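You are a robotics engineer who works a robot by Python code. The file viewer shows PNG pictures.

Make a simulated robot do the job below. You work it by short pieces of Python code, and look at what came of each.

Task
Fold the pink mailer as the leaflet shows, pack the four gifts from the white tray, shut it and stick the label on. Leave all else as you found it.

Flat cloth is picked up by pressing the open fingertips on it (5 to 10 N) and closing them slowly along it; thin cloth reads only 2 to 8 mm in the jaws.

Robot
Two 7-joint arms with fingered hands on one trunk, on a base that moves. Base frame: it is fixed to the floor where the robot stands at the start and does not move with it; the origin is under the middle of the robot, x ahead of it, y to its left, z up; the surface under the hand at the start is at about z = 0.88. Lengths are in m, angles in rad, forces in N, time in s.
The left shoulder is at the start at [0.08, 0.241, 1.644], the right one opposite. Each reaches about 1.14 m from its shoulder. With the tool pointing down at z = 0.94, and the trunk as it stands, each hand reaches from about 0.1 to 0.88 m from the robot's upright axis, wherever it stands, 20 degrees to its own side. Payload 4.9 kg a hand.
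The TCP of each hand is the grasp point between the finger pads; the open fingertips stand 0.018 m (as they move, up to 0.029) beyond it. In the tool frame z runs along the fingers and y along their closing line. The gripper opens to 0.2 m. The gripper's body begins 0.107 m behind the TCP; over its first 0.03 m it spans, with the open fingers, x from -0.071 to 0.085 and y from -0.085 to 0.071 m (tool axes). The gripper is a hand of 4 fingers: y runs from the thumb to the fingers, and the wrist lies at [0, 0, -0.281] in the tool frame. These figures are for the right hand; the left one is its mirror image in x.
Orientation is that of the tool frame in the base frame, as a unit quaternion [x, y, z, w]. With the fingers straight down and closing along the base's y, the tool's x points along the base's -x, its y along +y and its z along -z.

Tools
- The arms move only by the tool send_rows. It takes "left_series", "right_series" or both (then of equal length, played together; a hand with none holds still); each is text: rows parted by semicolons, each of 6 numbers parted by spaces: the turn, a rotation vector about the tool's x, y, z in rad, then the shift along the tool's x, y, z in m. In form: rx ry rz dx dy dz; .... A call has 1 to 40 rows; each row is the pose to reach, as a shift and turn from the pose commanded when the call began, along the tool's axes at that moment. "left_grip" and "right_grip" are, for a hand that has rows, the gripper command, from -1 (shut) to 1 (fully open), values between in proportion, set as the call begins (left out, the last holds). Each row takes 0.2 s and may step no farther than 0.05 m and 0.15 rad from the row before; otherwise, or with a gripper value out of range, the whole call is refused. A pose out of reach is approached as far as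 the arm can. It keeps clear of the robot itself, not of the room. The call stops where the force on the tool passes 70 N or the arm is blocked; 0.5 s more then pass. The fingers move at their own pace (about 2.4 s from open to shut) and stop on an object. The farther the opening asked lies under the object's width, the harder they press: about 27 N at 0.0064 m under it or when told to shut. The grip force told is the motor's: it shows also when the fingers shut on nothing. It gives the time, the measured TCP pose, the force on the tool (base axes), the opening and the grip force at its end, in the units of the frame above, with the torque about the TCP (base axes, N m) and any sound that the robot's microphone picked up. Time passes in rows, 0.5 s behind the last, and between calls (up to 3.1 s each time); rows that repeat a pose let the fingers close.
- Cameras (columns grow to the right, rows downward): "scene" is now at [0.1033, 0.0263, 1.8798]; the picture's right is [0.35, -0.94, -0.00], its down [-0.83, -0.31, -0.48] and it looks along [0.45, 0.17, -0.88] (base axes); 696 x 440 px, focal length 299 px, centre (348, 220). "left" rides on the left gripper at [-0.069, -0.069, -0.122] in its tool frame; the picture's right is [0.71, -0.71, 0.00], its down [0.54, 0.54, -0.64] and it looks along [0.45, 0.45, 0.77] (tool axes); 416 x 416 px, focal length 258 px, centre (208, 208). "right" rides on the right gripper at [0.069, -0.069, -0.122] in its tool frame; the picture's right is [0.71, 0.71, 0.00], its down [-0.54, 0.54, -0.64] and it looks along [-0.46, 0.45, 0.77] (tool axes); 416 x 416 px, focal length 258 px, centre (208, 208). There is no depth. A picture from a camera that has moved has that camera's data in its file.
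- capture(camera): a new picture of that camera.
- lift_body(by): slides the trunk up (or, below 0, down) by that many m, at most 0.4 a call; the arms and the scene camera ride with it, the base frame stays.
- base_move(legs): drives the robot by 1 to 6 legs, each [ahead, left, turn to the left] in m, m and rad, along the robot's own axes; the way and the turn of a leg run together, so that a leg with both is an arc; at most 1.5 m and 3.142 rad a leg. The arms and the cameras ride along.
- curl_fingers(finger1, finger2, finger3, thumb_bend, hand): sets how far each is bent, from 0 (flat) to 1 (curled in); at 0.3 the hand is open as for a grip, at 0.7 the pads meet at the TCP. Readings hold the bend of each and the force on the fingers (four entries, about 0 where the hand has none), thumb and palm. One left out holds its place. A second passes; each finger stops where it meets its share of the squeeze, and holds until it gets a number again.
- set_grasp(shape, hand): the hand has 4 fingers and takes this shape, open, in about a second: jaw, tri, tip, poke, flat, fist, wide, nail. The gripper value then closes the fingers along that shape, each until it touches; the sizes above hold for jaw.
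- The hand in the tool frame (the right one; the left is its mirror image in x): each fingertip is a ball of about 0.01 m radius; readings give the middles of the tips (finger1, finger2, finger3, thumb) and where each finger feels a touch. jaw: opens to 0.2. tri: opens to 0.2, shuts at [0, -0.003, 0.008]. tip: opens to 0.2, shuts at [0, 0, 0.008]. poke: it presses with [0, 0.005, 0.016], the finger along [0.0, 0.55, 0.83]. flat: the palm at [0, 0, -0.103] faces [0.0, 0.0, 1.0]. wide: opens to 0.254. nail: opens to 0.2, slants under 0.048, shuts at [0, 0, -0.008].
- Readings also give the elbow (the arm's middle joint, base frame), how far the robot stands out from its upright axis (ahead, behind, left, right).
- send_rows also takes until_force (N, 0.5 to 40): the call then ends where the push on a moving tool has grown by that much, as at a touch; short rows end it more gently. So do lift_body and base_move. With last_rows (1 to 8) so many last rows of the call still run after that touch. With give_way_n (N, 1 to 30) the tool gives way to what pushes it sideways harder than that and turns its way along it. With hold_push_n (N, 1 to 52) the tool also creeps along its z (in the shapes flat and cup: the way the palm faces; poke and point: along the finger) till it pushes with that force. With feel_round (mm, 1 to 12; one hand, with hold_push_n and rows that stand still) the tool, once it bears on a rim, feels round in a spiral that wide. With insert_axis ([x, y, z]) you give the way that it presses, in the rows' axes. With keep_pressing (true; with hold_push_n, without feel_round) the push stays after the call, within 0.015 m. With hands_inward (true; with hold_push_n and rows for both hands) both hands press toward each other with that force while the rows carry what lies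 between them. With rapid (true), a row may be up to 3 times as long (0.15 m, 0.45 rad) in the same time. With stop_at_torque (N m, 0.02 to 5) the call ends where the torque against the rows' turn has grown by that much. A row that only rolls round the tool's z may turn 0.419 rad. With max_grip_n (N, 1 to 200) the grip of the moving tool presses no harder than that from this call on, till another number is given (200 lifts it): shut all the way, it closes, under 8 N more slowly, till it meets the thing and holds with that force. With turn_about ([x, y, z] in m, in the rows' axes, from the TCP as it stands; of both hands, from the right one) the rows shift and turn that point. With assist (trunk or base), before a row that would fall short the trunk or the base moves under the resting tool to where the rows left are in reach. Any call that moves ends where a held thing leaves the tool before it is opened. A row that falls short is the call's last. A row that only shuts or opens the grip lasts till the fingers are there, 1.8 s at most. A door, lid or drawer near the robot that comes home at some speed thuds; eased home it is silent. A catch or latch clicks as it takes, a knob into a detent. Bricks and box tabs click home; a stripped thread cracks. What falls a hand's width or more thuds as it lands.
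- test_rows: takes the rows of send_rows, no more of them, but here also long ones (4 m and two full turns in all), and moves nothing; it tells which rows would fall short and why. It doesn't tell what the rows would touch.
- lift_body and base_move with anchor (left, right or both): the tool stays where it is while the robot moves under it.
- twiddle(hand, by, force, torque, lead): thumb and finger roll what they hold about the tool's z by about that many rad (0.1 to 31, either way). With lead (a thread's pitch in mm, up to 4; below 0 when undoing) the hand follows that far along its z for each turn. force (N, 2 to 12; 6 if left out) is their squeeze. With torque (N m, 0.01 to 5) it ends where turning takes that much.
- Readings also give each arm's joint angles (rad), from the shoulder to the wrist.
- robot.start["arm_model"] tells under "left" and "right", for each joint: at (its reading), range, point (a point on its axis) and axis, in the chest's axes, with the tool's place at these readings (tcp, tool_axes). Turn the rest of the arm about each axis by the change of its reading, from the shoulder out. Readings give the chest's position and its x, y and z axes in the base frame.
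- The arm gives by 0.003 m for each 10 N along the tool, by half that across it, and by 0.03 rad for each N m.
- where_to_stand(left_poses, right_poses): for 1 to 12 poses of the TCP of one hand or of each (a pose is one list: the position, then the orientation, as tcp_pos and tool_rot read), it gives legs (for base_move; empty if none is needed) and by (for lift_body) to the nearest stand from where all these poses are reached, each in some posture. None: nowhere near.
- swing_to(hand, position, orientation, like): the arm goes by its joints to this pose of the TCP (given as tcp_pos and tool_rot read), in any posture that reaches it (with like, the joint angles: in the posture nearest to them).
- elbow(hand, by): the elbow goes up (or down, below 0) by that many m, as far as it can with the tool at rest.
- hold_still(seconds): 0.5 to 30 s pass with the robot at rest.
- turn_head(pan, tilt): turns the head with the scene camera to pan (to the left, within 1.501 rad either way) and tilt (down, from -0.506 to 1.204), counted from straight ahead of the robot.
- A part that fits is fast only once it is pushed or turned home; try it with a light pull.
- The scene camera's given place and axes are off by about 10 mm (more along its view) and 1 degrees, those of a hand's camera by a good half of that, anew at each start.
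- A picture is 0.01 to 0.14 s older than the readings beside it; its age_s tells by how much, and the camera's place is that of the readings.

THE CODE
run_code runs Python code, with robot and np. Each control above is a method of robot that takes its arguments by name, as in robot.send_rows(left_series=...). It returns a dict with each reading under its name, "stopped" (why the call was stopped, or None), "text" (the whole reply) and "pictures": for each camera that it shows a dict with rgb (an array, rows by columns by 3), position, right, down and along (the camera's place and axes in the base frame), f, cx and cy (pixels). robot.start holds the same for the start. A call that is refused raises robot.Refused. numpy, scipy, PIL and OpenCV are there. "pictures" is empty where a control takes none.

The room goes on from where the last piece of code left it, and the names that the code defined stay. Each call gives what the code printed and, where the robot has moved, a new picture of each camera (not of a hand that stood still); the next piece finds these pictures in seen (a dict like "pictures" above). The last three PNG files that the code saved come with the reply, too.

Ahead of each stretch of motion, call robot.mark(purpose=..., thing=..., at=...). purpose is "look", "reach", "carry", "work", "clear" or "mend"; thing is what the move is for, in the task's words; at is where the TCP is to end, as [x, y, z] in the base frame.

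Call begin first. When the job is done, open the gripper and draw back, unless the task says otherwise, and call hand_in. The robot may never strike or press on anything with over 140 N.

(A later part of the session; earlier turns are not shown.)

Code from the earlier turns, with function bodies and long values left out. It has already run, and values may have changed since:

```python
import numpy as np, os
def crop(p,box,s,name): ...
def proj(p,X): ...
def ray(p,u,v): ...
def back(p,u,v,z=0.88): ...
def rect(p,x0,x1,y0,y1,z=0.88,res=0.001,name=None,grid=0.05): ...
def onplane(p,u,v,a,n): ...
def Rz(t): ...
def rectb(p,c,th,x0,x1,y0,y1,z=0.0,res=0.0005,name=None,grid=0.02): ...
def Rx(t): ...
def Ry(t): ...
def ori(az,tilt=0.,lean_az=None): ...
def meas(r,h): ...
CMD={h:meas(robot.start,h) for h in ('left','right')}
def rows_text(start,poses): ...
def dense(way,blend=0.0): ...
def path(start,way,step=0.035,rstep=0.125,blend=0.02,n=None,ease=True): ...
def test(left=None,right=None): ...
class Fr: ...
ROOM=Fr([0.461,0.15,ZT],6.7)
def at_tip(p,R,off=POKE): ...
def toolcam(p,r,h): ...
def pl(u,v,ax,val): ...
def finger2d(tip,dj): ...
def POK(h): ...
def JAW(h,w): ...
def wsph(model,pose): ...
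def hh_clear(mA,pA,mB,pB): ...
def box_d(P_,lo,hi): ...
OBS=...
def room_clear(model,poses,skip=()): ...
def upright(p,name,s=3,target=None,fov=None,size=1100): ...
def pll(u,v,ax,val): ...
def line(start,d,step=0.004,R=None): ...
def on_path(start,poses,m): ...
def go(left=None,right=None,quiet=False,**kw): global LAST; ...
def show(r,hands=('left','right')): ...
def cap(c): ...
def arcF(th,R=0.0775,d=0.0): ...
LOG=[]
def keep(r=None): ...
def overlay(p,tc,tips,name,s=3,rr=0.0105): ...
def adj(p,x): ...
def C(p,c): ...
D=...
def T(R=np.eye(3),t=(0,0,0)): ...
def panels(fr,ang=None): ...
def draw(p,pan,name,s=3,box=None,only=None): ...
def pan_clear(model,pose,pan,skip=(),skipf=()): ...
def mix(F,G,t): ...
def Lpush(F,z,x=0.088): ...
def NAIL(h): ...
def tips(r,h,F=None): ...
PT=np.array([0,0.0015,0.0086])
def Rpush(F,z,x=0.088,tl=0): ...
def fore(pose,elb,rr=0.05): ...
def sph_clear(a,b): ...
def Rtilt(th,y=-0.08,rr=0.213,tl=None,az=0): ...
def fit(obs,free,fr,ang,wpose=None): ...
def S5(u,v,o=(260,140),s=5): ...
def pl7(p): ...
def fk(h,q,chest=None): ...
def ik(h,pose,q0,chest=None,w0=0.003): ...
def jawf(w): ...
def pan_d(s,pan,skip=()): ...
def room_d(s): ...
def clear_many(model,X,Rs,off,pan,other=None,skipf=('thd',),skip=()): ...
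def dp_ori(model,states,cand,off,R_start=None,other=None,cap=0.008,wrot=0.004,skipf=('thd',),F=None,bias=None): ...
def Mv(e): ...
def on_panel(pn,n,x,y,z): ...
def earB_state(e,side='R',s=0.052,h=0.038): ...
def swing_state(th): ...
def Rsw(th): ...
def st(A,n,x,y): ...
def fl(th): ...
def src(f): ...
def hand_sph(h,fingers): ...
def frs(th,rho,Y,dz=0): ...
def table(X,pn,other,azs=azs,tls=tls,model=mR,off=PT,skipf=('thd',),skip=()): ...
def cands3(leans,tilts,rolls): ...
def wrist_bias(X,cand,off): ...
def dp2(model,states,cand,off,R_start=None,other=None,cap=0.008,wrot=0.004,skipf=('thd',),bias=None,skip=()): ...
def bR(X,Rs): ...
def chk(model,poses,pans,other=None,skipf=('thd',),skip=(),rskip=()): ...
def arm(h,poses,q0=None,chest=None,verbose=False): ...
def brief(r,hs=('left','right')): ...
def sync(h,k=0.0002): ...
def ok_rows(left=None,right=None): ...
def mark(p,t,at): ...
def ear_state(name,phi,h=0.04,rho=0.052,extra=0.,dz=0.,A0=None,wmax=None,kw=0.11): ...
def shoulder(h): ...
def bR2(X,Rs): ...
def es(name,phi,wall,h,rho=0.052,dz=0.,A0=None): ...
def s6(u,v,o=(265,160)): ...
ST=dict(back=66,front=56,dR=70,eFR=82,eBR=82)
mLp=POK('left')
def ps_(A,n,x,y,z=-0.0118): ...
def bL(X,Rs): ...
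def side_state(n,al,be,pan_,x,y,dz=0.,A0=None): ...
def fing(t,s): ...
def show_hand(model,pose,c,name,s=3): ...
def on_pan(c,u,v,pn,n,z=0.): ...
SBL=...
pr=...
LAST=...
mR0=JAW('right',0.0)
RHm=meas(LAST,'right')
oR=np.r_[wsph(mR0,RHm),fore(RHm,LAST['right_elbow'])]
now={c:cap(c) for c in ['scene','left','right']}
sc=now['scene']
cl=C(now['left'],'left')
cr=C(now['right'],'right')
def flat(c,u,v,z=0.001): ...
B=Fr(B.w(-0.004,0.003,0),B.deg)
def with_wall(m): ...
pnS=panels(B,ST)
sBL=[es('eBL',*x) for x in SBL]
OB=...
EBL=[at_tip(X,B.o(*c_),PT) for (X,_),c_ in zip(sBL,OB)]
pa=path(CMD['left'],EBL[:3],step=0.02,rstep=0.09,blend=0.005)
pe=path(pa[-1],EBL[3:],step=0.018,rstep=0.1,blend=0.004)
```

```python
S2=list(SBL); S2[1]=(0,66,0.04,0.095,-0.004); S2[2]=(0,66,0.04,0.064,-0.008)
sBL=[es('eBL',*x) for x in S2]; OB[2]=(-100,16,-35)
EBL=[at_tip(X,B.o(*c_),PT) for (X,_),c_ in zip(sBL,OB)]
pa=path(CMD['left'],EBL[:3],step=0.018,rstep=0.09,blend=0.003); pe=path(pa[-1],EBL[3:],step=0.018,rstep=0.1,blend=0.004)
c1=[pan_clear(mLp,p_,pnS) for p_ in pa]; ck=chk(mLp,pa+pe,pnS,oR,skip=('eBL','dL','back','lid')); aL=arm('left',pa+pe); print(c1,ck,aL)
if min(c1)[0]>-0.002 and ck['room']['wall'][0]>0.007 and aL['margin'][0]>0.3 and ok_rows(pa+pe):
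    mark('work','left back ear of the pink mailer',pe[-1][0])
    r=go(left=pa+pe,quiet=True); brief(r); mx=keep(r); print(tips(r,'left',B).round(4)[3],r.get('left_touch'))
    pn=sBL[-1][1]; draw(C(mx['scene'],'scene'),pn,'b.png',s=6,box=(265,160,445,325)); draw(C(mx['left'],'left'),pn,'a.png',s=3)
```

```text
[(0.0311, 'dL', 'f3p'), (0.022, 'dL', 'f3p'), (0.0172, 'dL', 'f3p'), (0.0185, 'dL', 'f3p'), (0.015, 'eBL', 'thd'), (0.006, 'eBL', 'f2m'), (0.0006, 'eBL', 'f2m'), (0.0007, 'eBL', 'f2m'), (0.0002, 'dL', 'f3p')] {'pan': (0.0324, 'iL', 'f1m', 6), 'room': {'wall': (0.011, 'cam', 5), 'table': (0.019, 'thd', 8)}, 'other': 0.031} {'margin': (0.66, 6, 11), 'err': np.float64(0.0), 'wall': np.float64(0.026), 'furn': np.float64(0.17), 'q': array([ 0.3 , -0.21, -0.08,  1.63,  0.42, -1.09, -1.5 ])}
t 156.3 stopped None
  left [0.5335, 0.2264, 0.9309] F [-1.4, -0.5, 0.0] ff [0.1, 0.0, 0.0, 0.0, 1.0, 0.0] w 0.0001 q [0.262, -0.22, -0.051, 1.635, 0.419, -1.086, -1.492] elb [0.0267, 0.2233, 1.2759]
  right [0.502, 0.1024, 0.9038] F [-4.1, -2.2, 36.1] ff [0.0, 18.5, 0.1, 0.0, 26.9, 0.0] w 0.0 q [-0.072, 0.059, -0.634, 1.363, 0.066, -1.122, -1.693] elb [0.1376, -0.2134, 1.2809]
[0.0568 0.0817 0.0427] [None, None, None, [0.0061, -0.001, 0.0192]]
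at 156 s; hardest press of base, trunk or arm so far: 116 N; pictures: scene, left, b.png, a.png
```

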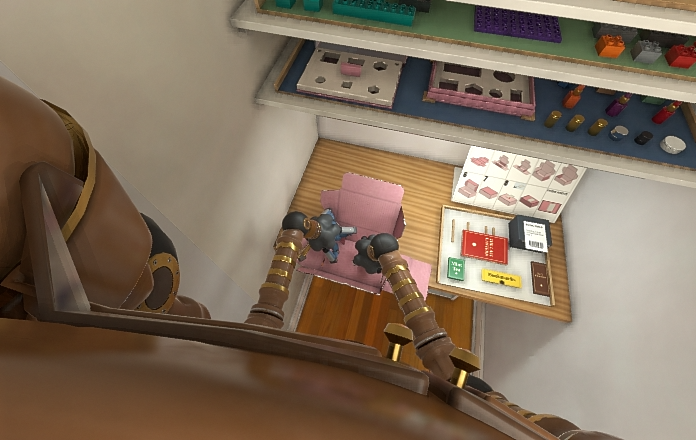

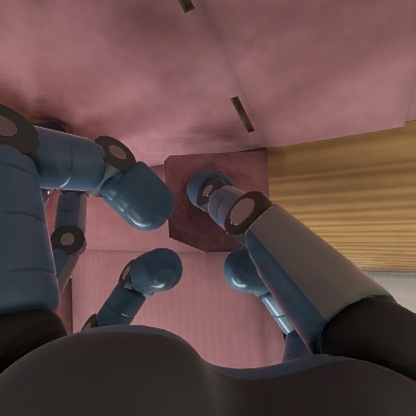

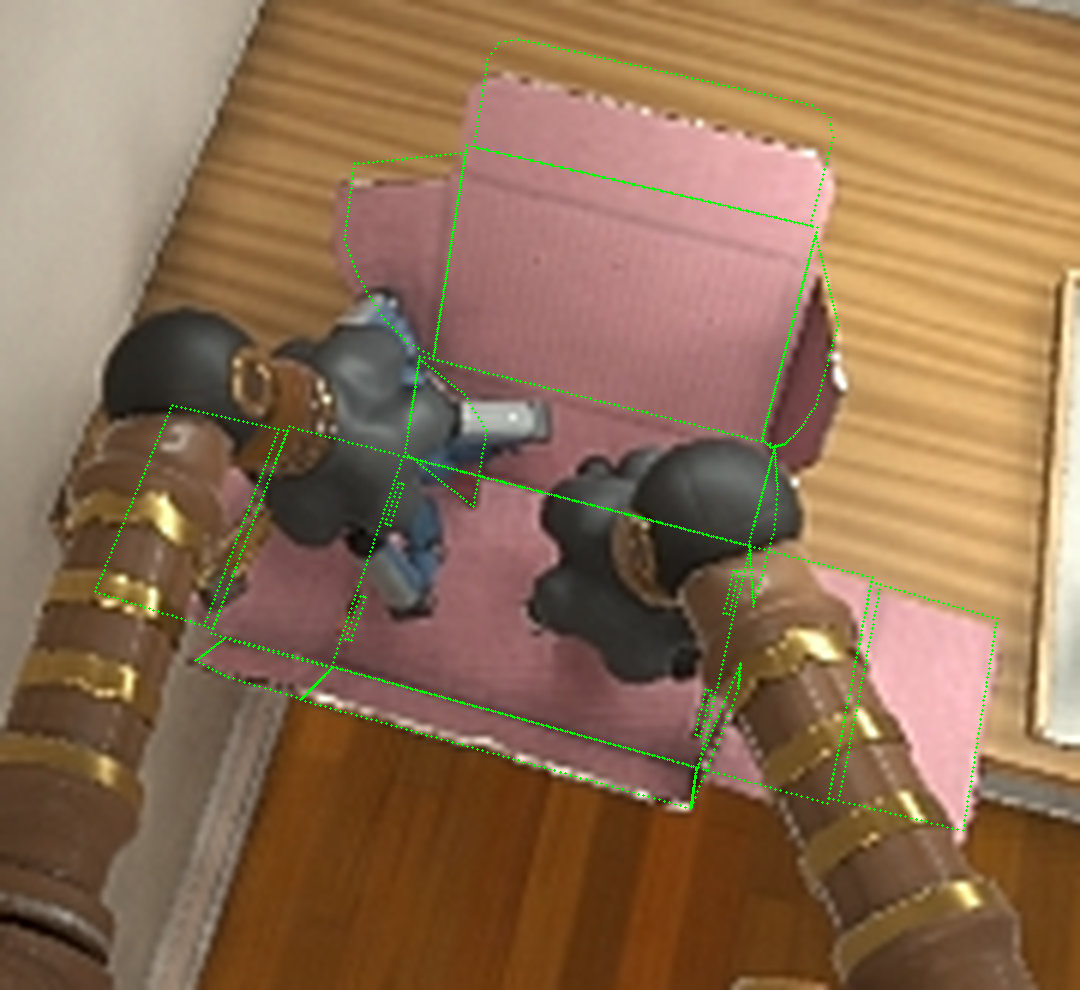

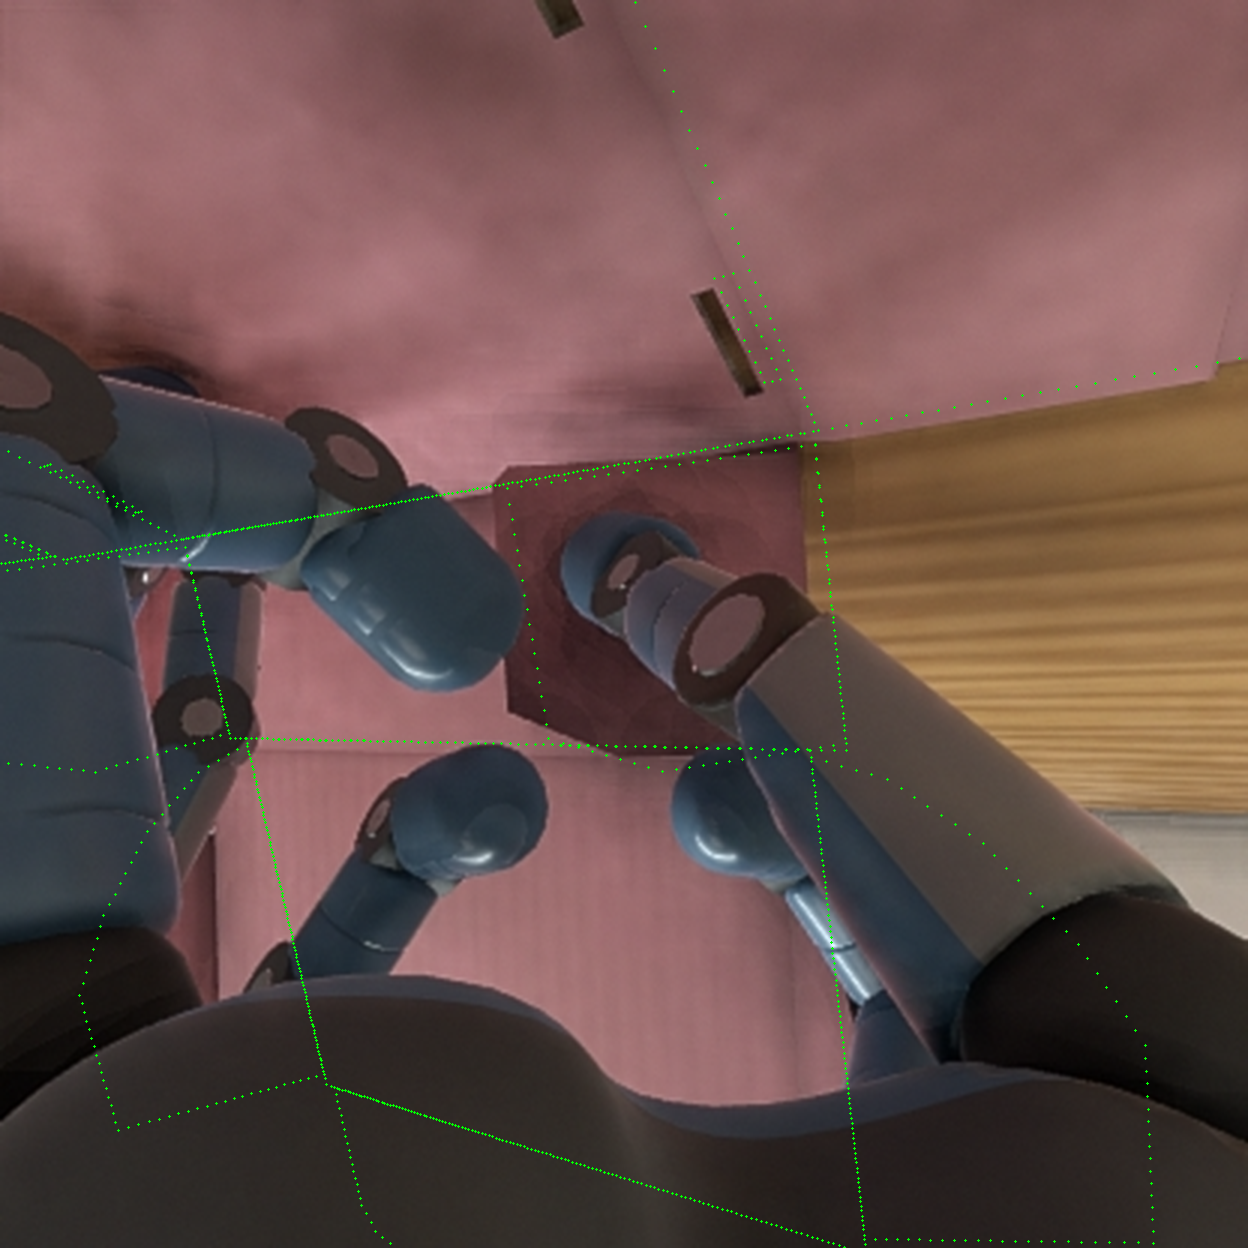

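```python
cl=C(mx['left'],'left')
for n_,uv in [('slot in',(703,291)),('slot out',(754,394)),('front slot in',(568,32)),('corner',(803,442)),('outer top',(1215,379))]: print(n_,flat(cl,uv[0]/3,uv[1]/3))
B=Fr(B.w(0.001,-0.002,0),B.deg)
A2=dict(ST,back=65,eBL=82); pn2=panels(B,A2); x_,d_=0.075,0.056
sts=[es('eBL',135,64,0.028),es('eBL',112,65,0.03),es('eBL',92,65,0.032),(es('eBL',72,65,0.036)[0],pn2),(B.w(0.05,0.175,0.09),pn2),
     ps_(A2,'dL',x_,0.088,0.028),ps_(A2,'dL',x_,0.088,-0.014),ps_(A2,'dL',x_,d_,-0.017)]+[ps_(dict(A2,back=t),'dL',x_,d_) for t in (72,80,89)]
with_wall(0.008)
candL=[(az,tl_,ln) for ln in range(-90,31,15) for tl_ in range(5,36,5) for az in range(-140,-59,10)]
o_=dp2(mLp,sts,candL,PT,R_start=CMD['left'][1],other=oR,bias=bL); with_wall(0); print([B.b(X).round(3).tolist() for X,_ in sts]); print(o_)
ps=[at_tip(X,B.o(*c_[0]),PT) for (X,_),c_ in zip(sts,o_)]
print([pan_clear(mLp,p_,s_[1],skipf=('thd',)) for p_,s_ in zip(ps,sts)],room_clear(mLp,ps)); print(arm('left',path(CMD['left'],ps)))
```

```text
slot in [0.027  0.1084]
slot out [0.0576 0.1082]
front slot in [-0.0208  0.108 ]
corner [0.0774 0.1135]
outer top [0.079  0.1911]
[[0.047, 0.088, 0.045], [0.04, 0.108, 0.049], [0.042, 0.126, 0.051], [0.049, 0.144, 0.052], [0.05, 0.175, 0.09], [0.114, 0.196, 0.15], [0.152, 0.196, 0.132], [0.155, 0.164, 0.131], [0.134, 0.164, 0.141], [0.114, 0.163, 0.148], [0.09, 0.164, 0.152]]
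[((-110, 30, -30), 0.0115), ((-110, 30, -30), 0.0118), ((-110, 30, -30), 0.0131), ((-110, 30, -30), 0.0087), ((-110, 25, -15), 0.013), ((-110, 20, 0), 0.0083), ((-110, 10, 0), 0.0075), ((-130, 10, -90), 0.006), ((-140, 10, -90), 0.005), ((-140, 10, -75), 0.0069), ((-140, 15, -45), 0.0072)]
[(0.0115, 'eBL', 'f3d'), (0.0118, 'eBL', 'f3d'), (0.0131, 'eBL', 'f3d'), (0.0087, 'eBL', 'f2d'), (0.0279, 'eBL', 'f2m'), (0.0095, 'dL', 'f3m'), (0.0075, 'dL', 'f3d'), (0.006, 'dL', 'thm'), (0.005, 'dL', 'thm'), (0.0069, 'dL', 'thm'), (0.0072, 'dL', 'thm')] {'table': (0.035, 'f1m', 0), 'wall': (0.016, 'cam', 5), 'shelf': (0.032, 'wrist', 8)}
{'margin': (0.29, 6, 17), 'err': np.float64(0.0), 'wall': np.float64(0.047), 'furn': np.float64(0.029), 'q': array([ 0.2 , -0.02,  0.06,  1.77,  0.22, -1.6 , -2.6 ])}
at 156 s; hardest press of base, trunk or arm so far: 116 N; pictures: none, as the robot has not moved
```

```python
A2b=dict(A2,back=79); pn2b=panels(B,A2b)
SFL=[(0,56,0.05,0.052,-0.03),(0,56,0.05,0.052,-0.007),(25,62,0.048,0.052,0),(50,66,0.044,0.052,0),(75,66,0.04,0.052,0),(100,66,0.035,0.052,0),(122,64,0.03,0.052,0),(143,61,0.027,0.052,0),(144,57,0.026,0.052,0)]
sFL=[es('eFL',*x,A0=A2b) for x in SFL]
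pre=[(B.w(0.0,0.195,0.135),pn2b),(B.w(-0.10,0.18,0.11),pn2b),(B.w(-0.145,0.172,0.06),pn2b)]
with_wall(0.008)
candL=[(az,tl_,ln) for ln in range(-90,31,15) for tl_ in range(10,46,5) for az in range(-110,11,10)]
o2=dp2(mLp,pre+sFL,candL,PT,R_start=B.o(-140,15,-45),other=oR,bias=bL); with_wall(0); print([B.b(X).round(3).tolist() for X,_ in pre+sFL]); print(o2)
ps2=[at_tip(X,B.o(*c_[0]),PT) for (X,_),c_ in zip(pre+sFL,o2)]
print([pan_clear(mLp,p_,s_[1],skipf=('thd',)) for p_,s_ in zip(ps2,pre+sFL)],room_clear(mLp,ps2)); print(arm('left',path(CMD['left'],ps+ps2)))
```

```text
[[-0.0, 0.195, 0.135], [-0.1, 0.18, 0.11], [-0.145, 0.172, 0.06], [-0.138, 0.168, 0.018], [-0.119, 0.168, 0.031], [-0.088, 0.169, 0.048], [-0.064, 0.159, 0.053], [-0.049, 0.141, 0.056], [-0.041, 0.119, 0.054], [-0.043, 0.099, 0.049], [-0.053, 0.082, 0.043], [-0.056, 0.081, 0.044]]
[((-70, 25, -15), 0.0277), ((-70, 25, -15), 0.0389), ((-70, 25, -15), 0.0352), ((-70, 30, -15), 0.0078), ((-60, 20, -30), 0.0088), ((-50, 15, -45), 0.0105), ((-40, 15, -60), 0.0092), ((-40, 15, -75), 0.0087), ((-30, 20, -90), 0.0082), ((-30, 25, -90), 0.0078), ((-40, 30, -90), 0.0063), ((-40, 30, -90), 0.0079)]
[(0.0735, 'dL', 'f3m'), (0.0607, 'eFL', 'thm'), (0.0352, 'front', 'f2m'), (0.0078, 'front', 'f2m'), (0.0088, 'eFL', 'f2d'), (0.0105, 'eFL', 'thm'), (0.0092, 'front', 'f1m'), (0.0087, 'eFL', 'f1d'), (0.0082, 'eFL', 'f1d'), (0.0078, 'eFL', 'f1d'), (0.0063, 'eFL', 'f1d'), (0.0079, 'eFL', 'thm')] {'wall': (0.036, 'wrist', 0), 'table': (0.039, 'f3m', 10)}
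{'margin': (0.3, 6, 17), 'err': np.float64(0.0), 'wall': np.float64(0.027), 'furn': np.float64(0.033), 'q': array([ 0.53, -0.2 , -0.15,  1.61,  0.47, -1.59, -1.03])}
at 156 s; hardest press of base, trunk or arm so far: 116 N; pictures: none, as the robot has not moved
```

```python
d_=0.053
seq=[(es('eBL',135,64,0.028),(-76,30,-38)),(es('eBL',112,65,0.03),(-88,29,-34)),(es('eBL',92,65,0.032),(-98,29,-30)),((es('eBL',72,65,0.036)[0],pn2),(-104,28,-28)),((B.w(0.052,0.175,0.09),pn2),(-108,23,-14)),
     (ps_(A2,'dL',x_,0.087,0.028),(-110,17,3)),(ps_(A2,'dL',x_,0.087,-0.016),(-112,10,0)),(ps_(A2,'dL',x_,d_,-0.018),(-130,10,-85)),
     (ps_(dict(A2,back=72),'dL',x_,d_),(-137,10,-85)),(ps_(dict(A2,back=80),'dL',x_,d_),(-138,10,-72)),(ps_(dict(A2,back=89),'dL',x_,d_),(-135,13,-45)),
     (ps_(dict(A2,back=84),'dL',x_,0.070),(-120,14,-12)),(ps_(A2b,'dL',x_,0.089,-0.003),(-108,18,3)),
     (pre[0],(-88,22,-8)),(pre[1],(-72,25,-15)),(pre[2],(-70,27,-15)),((B.w(-0.134,0.17,0.028),pn2b),(-66,26,-20)),(sFL[1],(-60,20,-30))]
way=[at_tip(X,B.o(*c_),PT) for (X,_),c_ in seq]
for p_,((X,pn_),c_) in zip(way,seq): print(B.b(X).round(3),pan_clear(mLp,p_,pn_,skipf=('thd',)),pan_clear(mLp,p_,pn_)[0],room_clear(mLp,[p_]))
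pa=path(CMD['left'],way,step=0.026,rstep=0.12,blend=0.004); dn=path(CMD['left'],way,step=0.008,rstep=0.04,blend=0.004)
print(len(pa),chk(mLp,dn,pn2,oR,skip=('eBL','dL')),arm('left',pa))
```

```text
[0.047 0.088 0.045] (0.0133, 'eBL', 'f3m') 0.0014 {'table': (0.035, 'thd', 0)}
[0.04  0.108 0.049] (0.0127, 'eBL', 'f2d') 0.0016 {}
[0.042 0.126 0.051] (0.0113, 'eBL', 'f2d') 0.0016 {}
[0.049 0.144 0.052] (0.0064, 'eBL', 'f2d') 0.0064 {}
[0.052 0.175 0.09 ] (0.0267, 'eBL', 'f2m') 0.0267 {'wall': (0.024, 'cam', 0)}
[0.114 0.194 0.15 ] (0.0063, 'dL', 'f3m') 0.0063 {'wall': (0.02, 'cam', 0)}
[0.154 0.194 0.131] (0.0071, 'dL', 'f2d') 0.0071 {'wall': (0.018, 'cam', 0)}
[0.156 0.161 0.13 ] (0.0062, 'dL', 'thm') 0.0062 {'wall': (0.025, 'cam', 0)}
[0.134 0.161 0.141] (0.004, 'dL', 'thm') 0.0009 {'wall': (0.025, 'cam', 0), 'shelf': (0.032, 'wrist', 0)}
[0.114 0.16  0.148] (0.0063, 'dL', 'thm') 0.001 {'wall': (0.025, 'cam', 0), 'shelf': (0.038, 'wrist', 0)}
[0.09  0.161 0.152] (0.0058, 'dL', 'f2d') 0.001 {'wall': (0.024, 'cam', 0)}
[0.103 0.178 0.15 ] (0.0061, 'dL', 'f2d') 0.001 {'wall': (0.023, 'cam', 0)}
[0.107 0.197 0.149] (0.0052, 'dL', 'f3d') 0.0052 {'wall': (0.019, 'cam', 0)}
[-0.     0.195  0.135] (0.0538, 'dL', 'f3p') 0.0538 {'wall': (0.028, 'cam', 0)}
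[-0.1   0.18  0.11] (0.0609, 'eFL', 'thm') 0.0436 {}
[-0.145  0.172  0.06 ] (0.0365, 'front', 'f2m') 0.0195 {}
[-0.134  0.17   0.028] (0.0046, 'front', 'f2m') 0.0046 {}
[-0.119  0.168  0.031] (0.0088, 'eFL', 'f2d') 0.0076 {}
37 {'pan': (-0.0094, 'tuck', 'f3p', 52), 'room': {'table': (0.034, 'thd', 0), 'wall': (0.018, 'cam', 38), 'shelf': (0.033, 'wrist', 51)}, 'other': 0.025} {'margin': (0.3, 6, 16), 'err': np.float64(0.0), 'wall': np.float64(0.036), 'furn': np.float64(0.03), 'q': array([ 0.43, -0.51,  0.02,  1.86,  0.31, -1.15, -1.52])}
at 156 s; hardest press of base, trunk or arm so far: 116 N; pictures: none, as the robot has not moved
```

```python
if ok_rows(pa):
    i0=min(range(len(pa)),key=lambda k:np.linalg.norm(pa[k][0]-way[12][0]))+1
    mark('work','back wall of the pink mailer (stand it up again)',pa[i0-1][0])
    r=go(left=pa[:i0+1],quiet=True); brief(r); mx=keep(r)
    if not r['stopped']:
        mark('reach','left front ear of the pink mailer',pa[-1][0])
        r=go(left=pa[i0+1:],quiet=True); brief(r); now=keep(r); print(tips(r,'left',B).round(4)[3])
        draw(C(now['scene'],'scene'),pn2b,'b.png',s=6,box=(265,160,445,325)); draw(C(now['left'],'left'),pn2b,'a.png',s=3)
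```

```text
t 161.6 stopped None
  left [0.5488, 0.3383, 1.0343] F [-0.8, 0.2, -0.5] ff [0.1, 0.1, 0.0, 0.1, 0.0, 0.0] w 0.0001 q [0.206, -0.148, 0.028, 1.88, 0.061, -1.403, -1.95] elb [0.0544, 0.2362, 1.275]
  right [0.5021, 0.1025, 0.9036] F [-3.3, -3.4, 35.9] ff [0.2, 21.6, 0.0, 0.0, 25.4, 0.0] w 0.0 q [-0.072, 0.059, -0.634, 1.361, 0.068, -1.121, -1.695] elb [0.1376, -0.2134, 1.2809]
t 164.7 stopped None
  left [0.3523, 0.2959, 0.9183] F [-0.8, 0.7, 0.4] ff [0.0, 0.1, 0.0, 0.0, 0.1, 0.0] w 0.0001 q [0.173, -0.527, 0.14, 1.862, 0.34, -1.089, -1.372] elb [-0.109, 0.2132, 1.3163]
  right [0.502, 0.1026, 0.9036] F [-2.2, -2.0, 34.7] ff [0.0, 19.9, 0.0, 0.1, 24.8, 0.0] w 0.0 q [-0.072, 0.059, -0.634, 1.361, 0.066, -1.122, -1.695] elb [0.1342, -0.2124, 1.2774]
[-0.1195  0.1688  0.0298]
at 165 s; hardest press of base, trunk or arm so far: 116 N; pictures: scene, left, b.png, a.png
```

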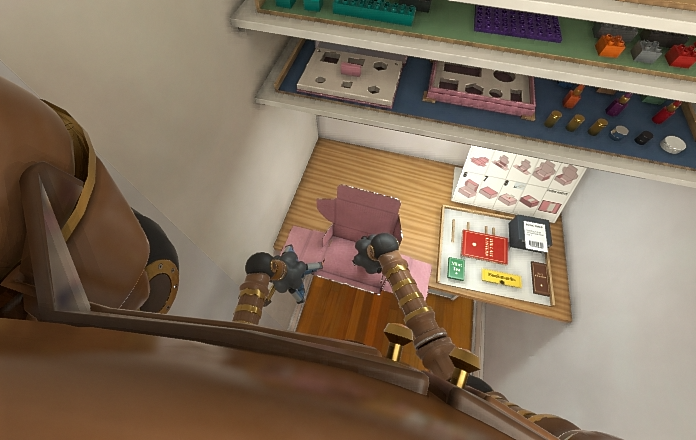

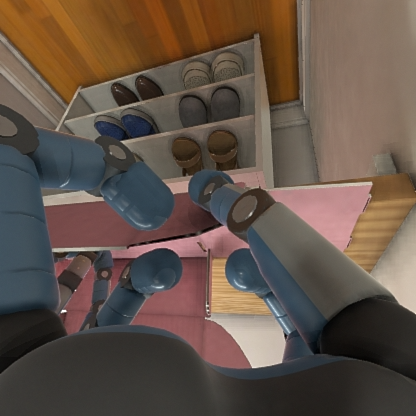

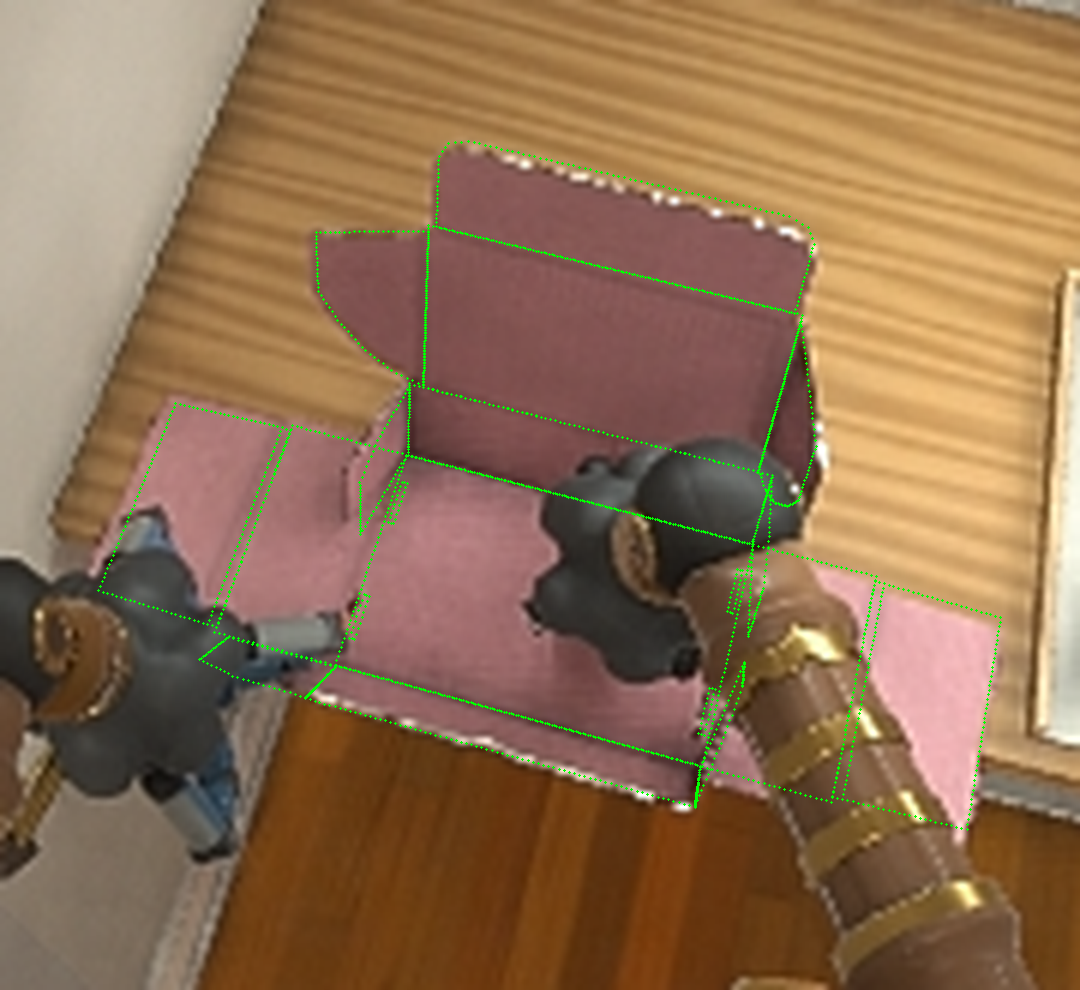

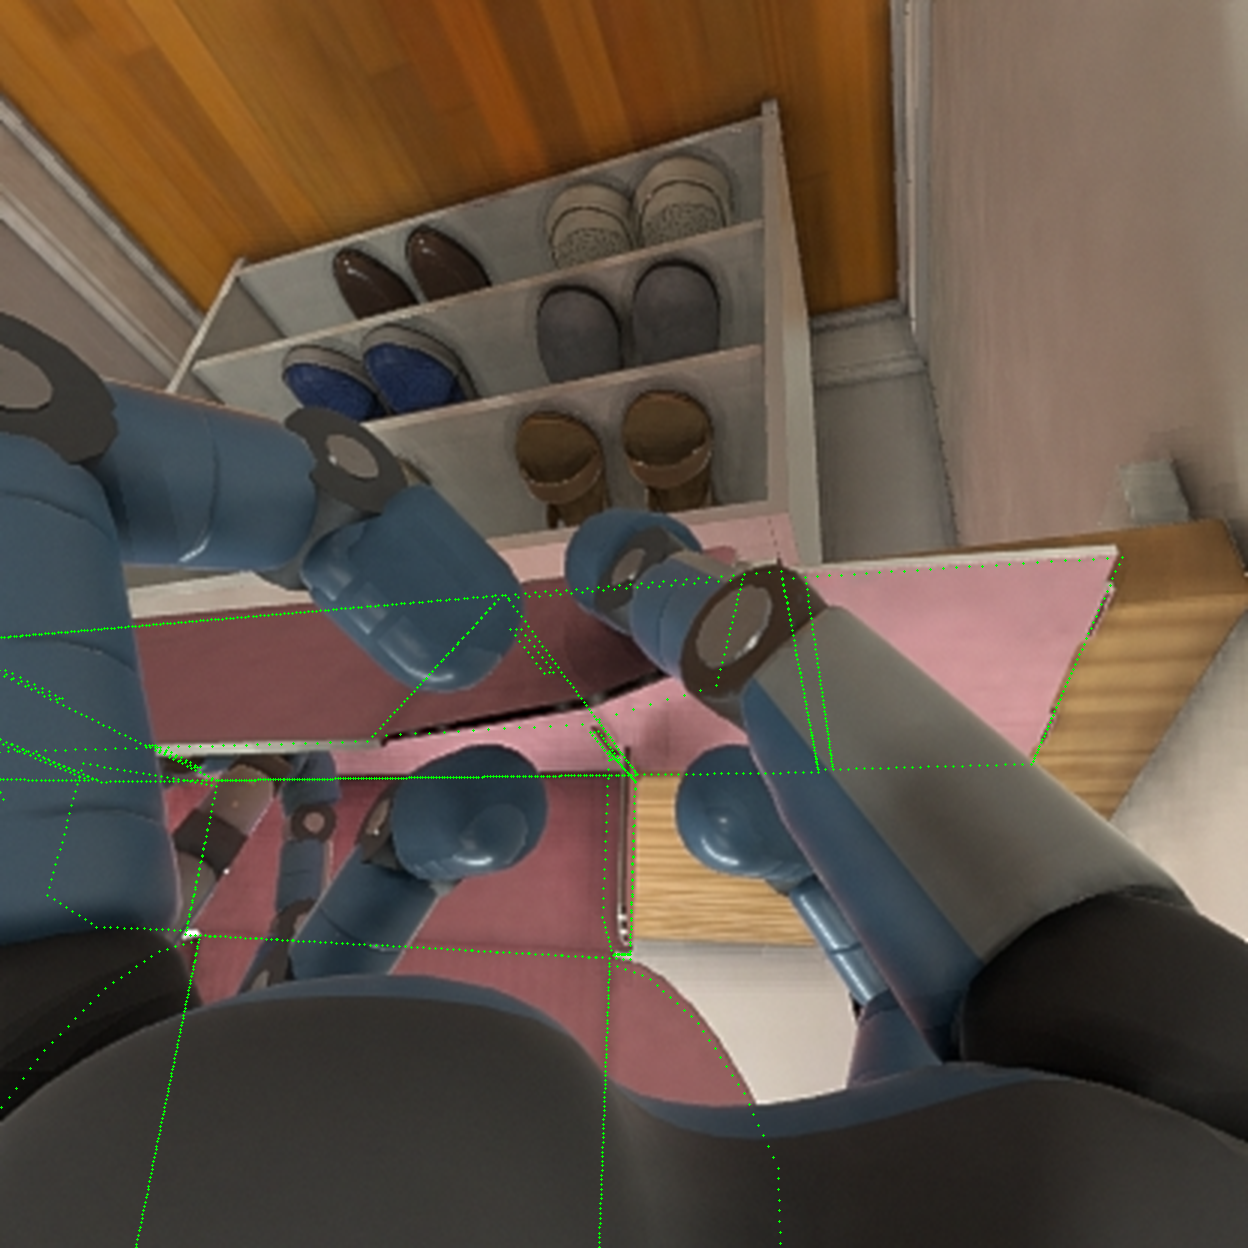

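```python
OF=[(-50,15,-45),(-41,15,-60),(-38,16,-75),(-32,20,-88),(-31,25,-90),(-37,29,-90),(-38,30,-90)]
SFL[-1]=(144,56,0.026,0.052,0); A2b=dict(A2,back=80,eBL=78); pn2b=panels(B,A2b)
sFL=[es('eFL',*x,A0=A2b) for x in SFL]
EFL=[at_tip(X,B.o(*c_),PT) for (X,_),c_ in zip(sFL[2:],OF)]
cl_=[pan_clear(mLp,p_,s_[1],skipf=('thd',)) for p_,s_ in zip(EFL,sFL[2:])]; print(cl_)
pe=path(CMD['left'],EFL,step=0.018,rstep=0.1,blend=0.004); ck=chk(mLp,pe,pn2b,oR,skip=('eFL','front')); aL=arm('left',pe); print(len(pe),ck,aL)
if ck['pan'][0]>0.001 and ck['other']>0.01 and aL['margin'][0]>0.3 and aL['wall']>0.012 and ok_rows(pe):
    mark('work','left front ear of the pink mailer',pe[-1][0])
    r=go(left=pe,quiet=True); brief(r); mx=keep(r); print(tips(r,'left',B).round(4)[3],r.get('left_touch'))
    pn=sFL[-1][1]; draw(C(mx['scene'],'scene'),pn,'b.png',s=6,box=(265,160,445,325)); draw(C(mx['left'],'left'),pn,'a.png',s=3)
```

```text
[(0.0105, 'eFL', 'thm'), (0.0092, 'front', 'f1m'), (0.0088, 'eFL', 'f1d'), (0.0077, 'eFL', 'f1d'), (0.0075, 'eFL', 'f1d'), (0.0066, 'eFL', 'thm'), (0.0078, 'eFL', 'thm')]
11 {'pan': (0.0208, 'eBL', 'f3m', 9), 'room': {'table': (0.039, 'f3m', 10), 'wall': (0.039, 'wrist', 10)}, 'other': 0.052} {'margin': (0.44, 6, 8), 'err': np.float64(0.0), 'wall': np.float64(0.034), 'furn': np.float64(0.213), 'q': array([ 0.26, -0.19,  0.06,  1.61,  0.52, -1.56, -0.94])}
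t 167.4 stopped None
  left [0.4211, 0.2162, 0.9318] F [0.0, 0.5, 1.1] ff [0.1, 0.1, 0.0, 0.1, 0.6, 0.1] w 0.0001 q [0.264, -0.208, 0.056, 1.63, 0.52, -1.555, -0.949] elb [0.0318, 0.2308, 1.2773]
  right [0.5022, 0.1027, 0.9036] F [-4.0, -1.6, 35.5] ff [0.1, 20.9, 0.1, 0.0, 24.1, 0.0] w 0.0 q [-0.072, 0.059, -0.634, 1.363, 0.068, -1.122, -1.695] elb [0.1342, -0.2124, 1.2774]
[-0.0595  0.0813  0.0441] [None, None, None, [-0.0062, 0.0001, 0.0191]]
at 167 s; hardest press of base, trunk or arm so far: 116 N; pictures: scene, left, b.png, a.png
```

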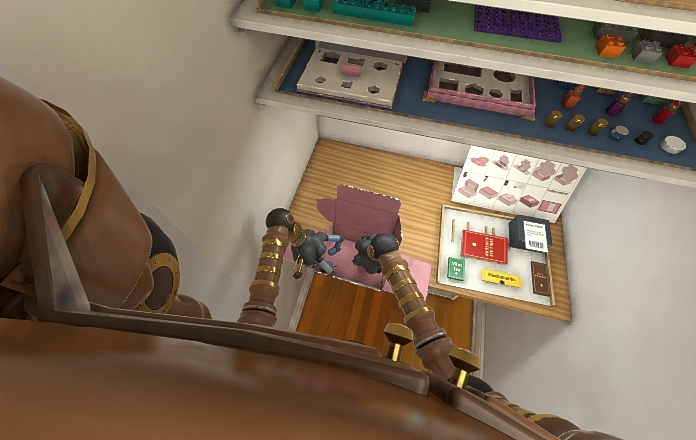

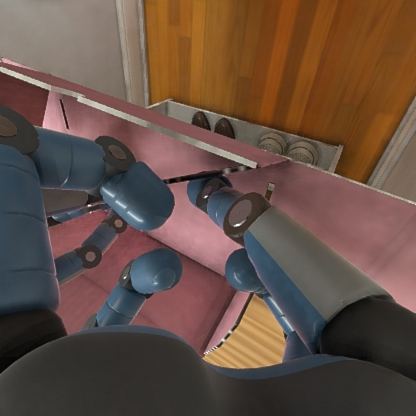

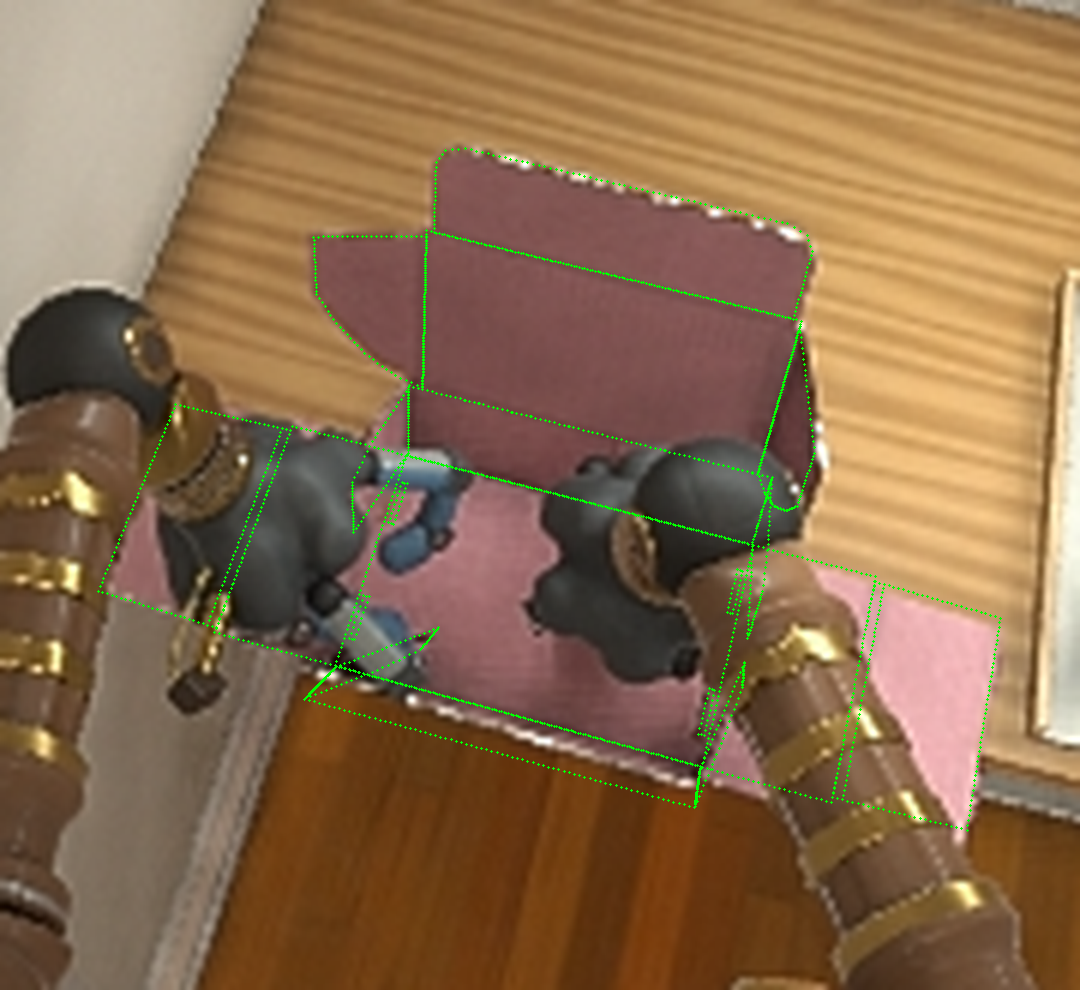

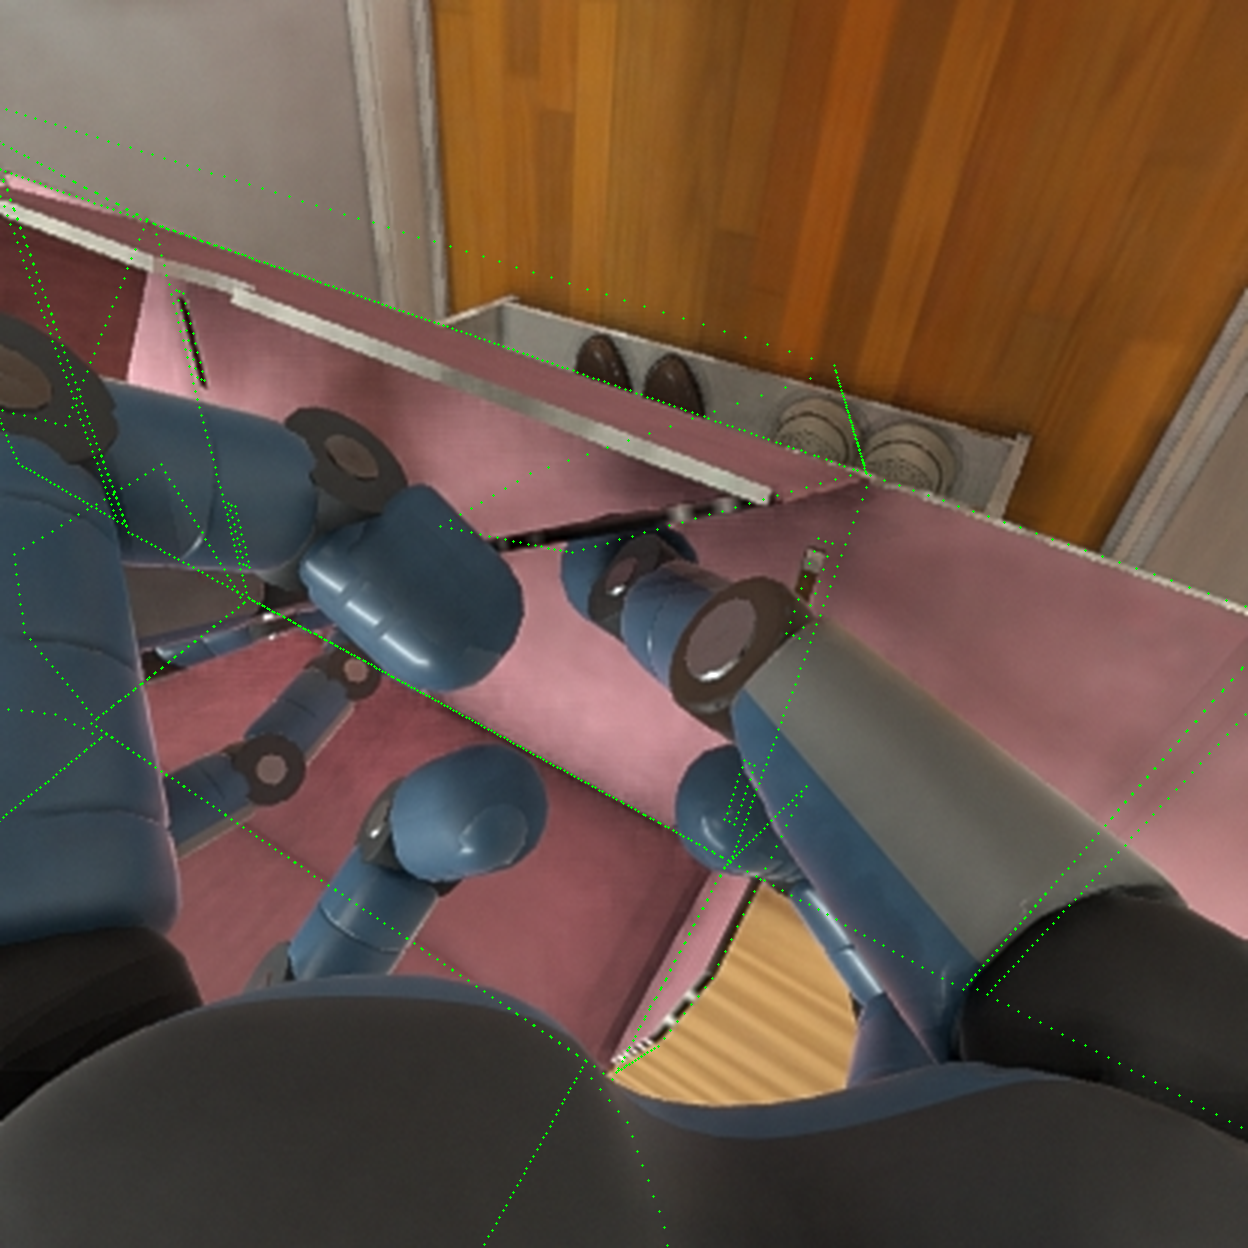

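```python
print([round(e_['r']['time'],1) for e_ in LOG[-6:]])
e_=[x for x in LOG if abs(x['r']['time']-156.3)<0.2][0]; c1=C(e_['left'],'left'); s1=C(e_['scene'],'scene')
obs=[(c1,703/3,291/3,'base',(0.026,0.111)),(c1,754/3,394/3,'base',(0.056,0.111)),(c1,568/3,32/3,'base',(-0.026,0.111)),(c1,1215/3,379/3,'sL',(0.0755,0.079)),
     (c1,500/3,467/3,'eBL',(0.003,0.071)),(c1,508/3,711/3,'eBL',(0.060,0.071)),(c1,215/3,832/3,'lid',(0.04,-0.1075)),(s1,*s6(480,180),'lid',(0.149,0.103)),(s1,*s6(815,262),'lid',(0.149,-0.103))]
fit(obs[:6]+obs[7:],['back','eBL'],B,dict(A2,eBL=146),wpose=(0.005,0.005,1.0))
c2=C(mx['left'],'left'); s2=C(mx['scene'],'scene')
obs=[(c2,813/3,548/3,'base',(-0.056,0.111)),(c2,868/3,480/3,'base',(-0.0755,0.1175)),(c2,181/3,297/3,'base',(-0.056,-0.111)),(c2,204/3,385/3,'base',(-0.026,-0.111)),(c2,772/3,497/3,'front',(-0.077,0.1165)),
     (c2,612/3,1072/3,'back',(0.077,0.1165)),(c2,715/3,972/3,'eBL',(0.060,0.071)),(c2,520/3,543/3,'eFL',(-0.066,0.06)),(s2,*s6(690,785),'front',(-0.077,-0.1165))]
Bq,Aq=fit(obs,['back','front','eBL','eFL'],B,dict(A2b,front=68,eFL=152),wpose=(0.005,0.005,1.0))
draw(c2,panels(Bq,Aq),'a.png',s=3)
```

```text
[135.3, 138.4, 156.3, 161.6, 164.7, 167.4]
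shift [ 9.0000e-04 -1.6000e-03 -1.1522e+00] {'back': np.float64(66.9), 'eBL': np.float64(151.2)} res [-0.1  1.  -0.5  0.6 -0.3 -1.1 -0.1  0.4 -0.5  0.5  0.1  0.5 -2.2 -1.
 -0.1  0.2]
shift [ 1.200e-03  4.000e-04 -5.099e-01] {'back': np.float64(82.0), 'front': np.float64(66.3), 'eBL': np.float64(78.2), 'eFL': np.float64(149.0)} res [ 0.8 -0.1  0.5  0.7  0.9 -0.5  0.4 -0.7  1.7 -0.6 -0.1  1.2  0.2 -0.2
 -4.2  0.8  1.7 -0.3]
at 167 s; hardest press of base, trunk or arm so far: 116 N; pictures: a.png
```

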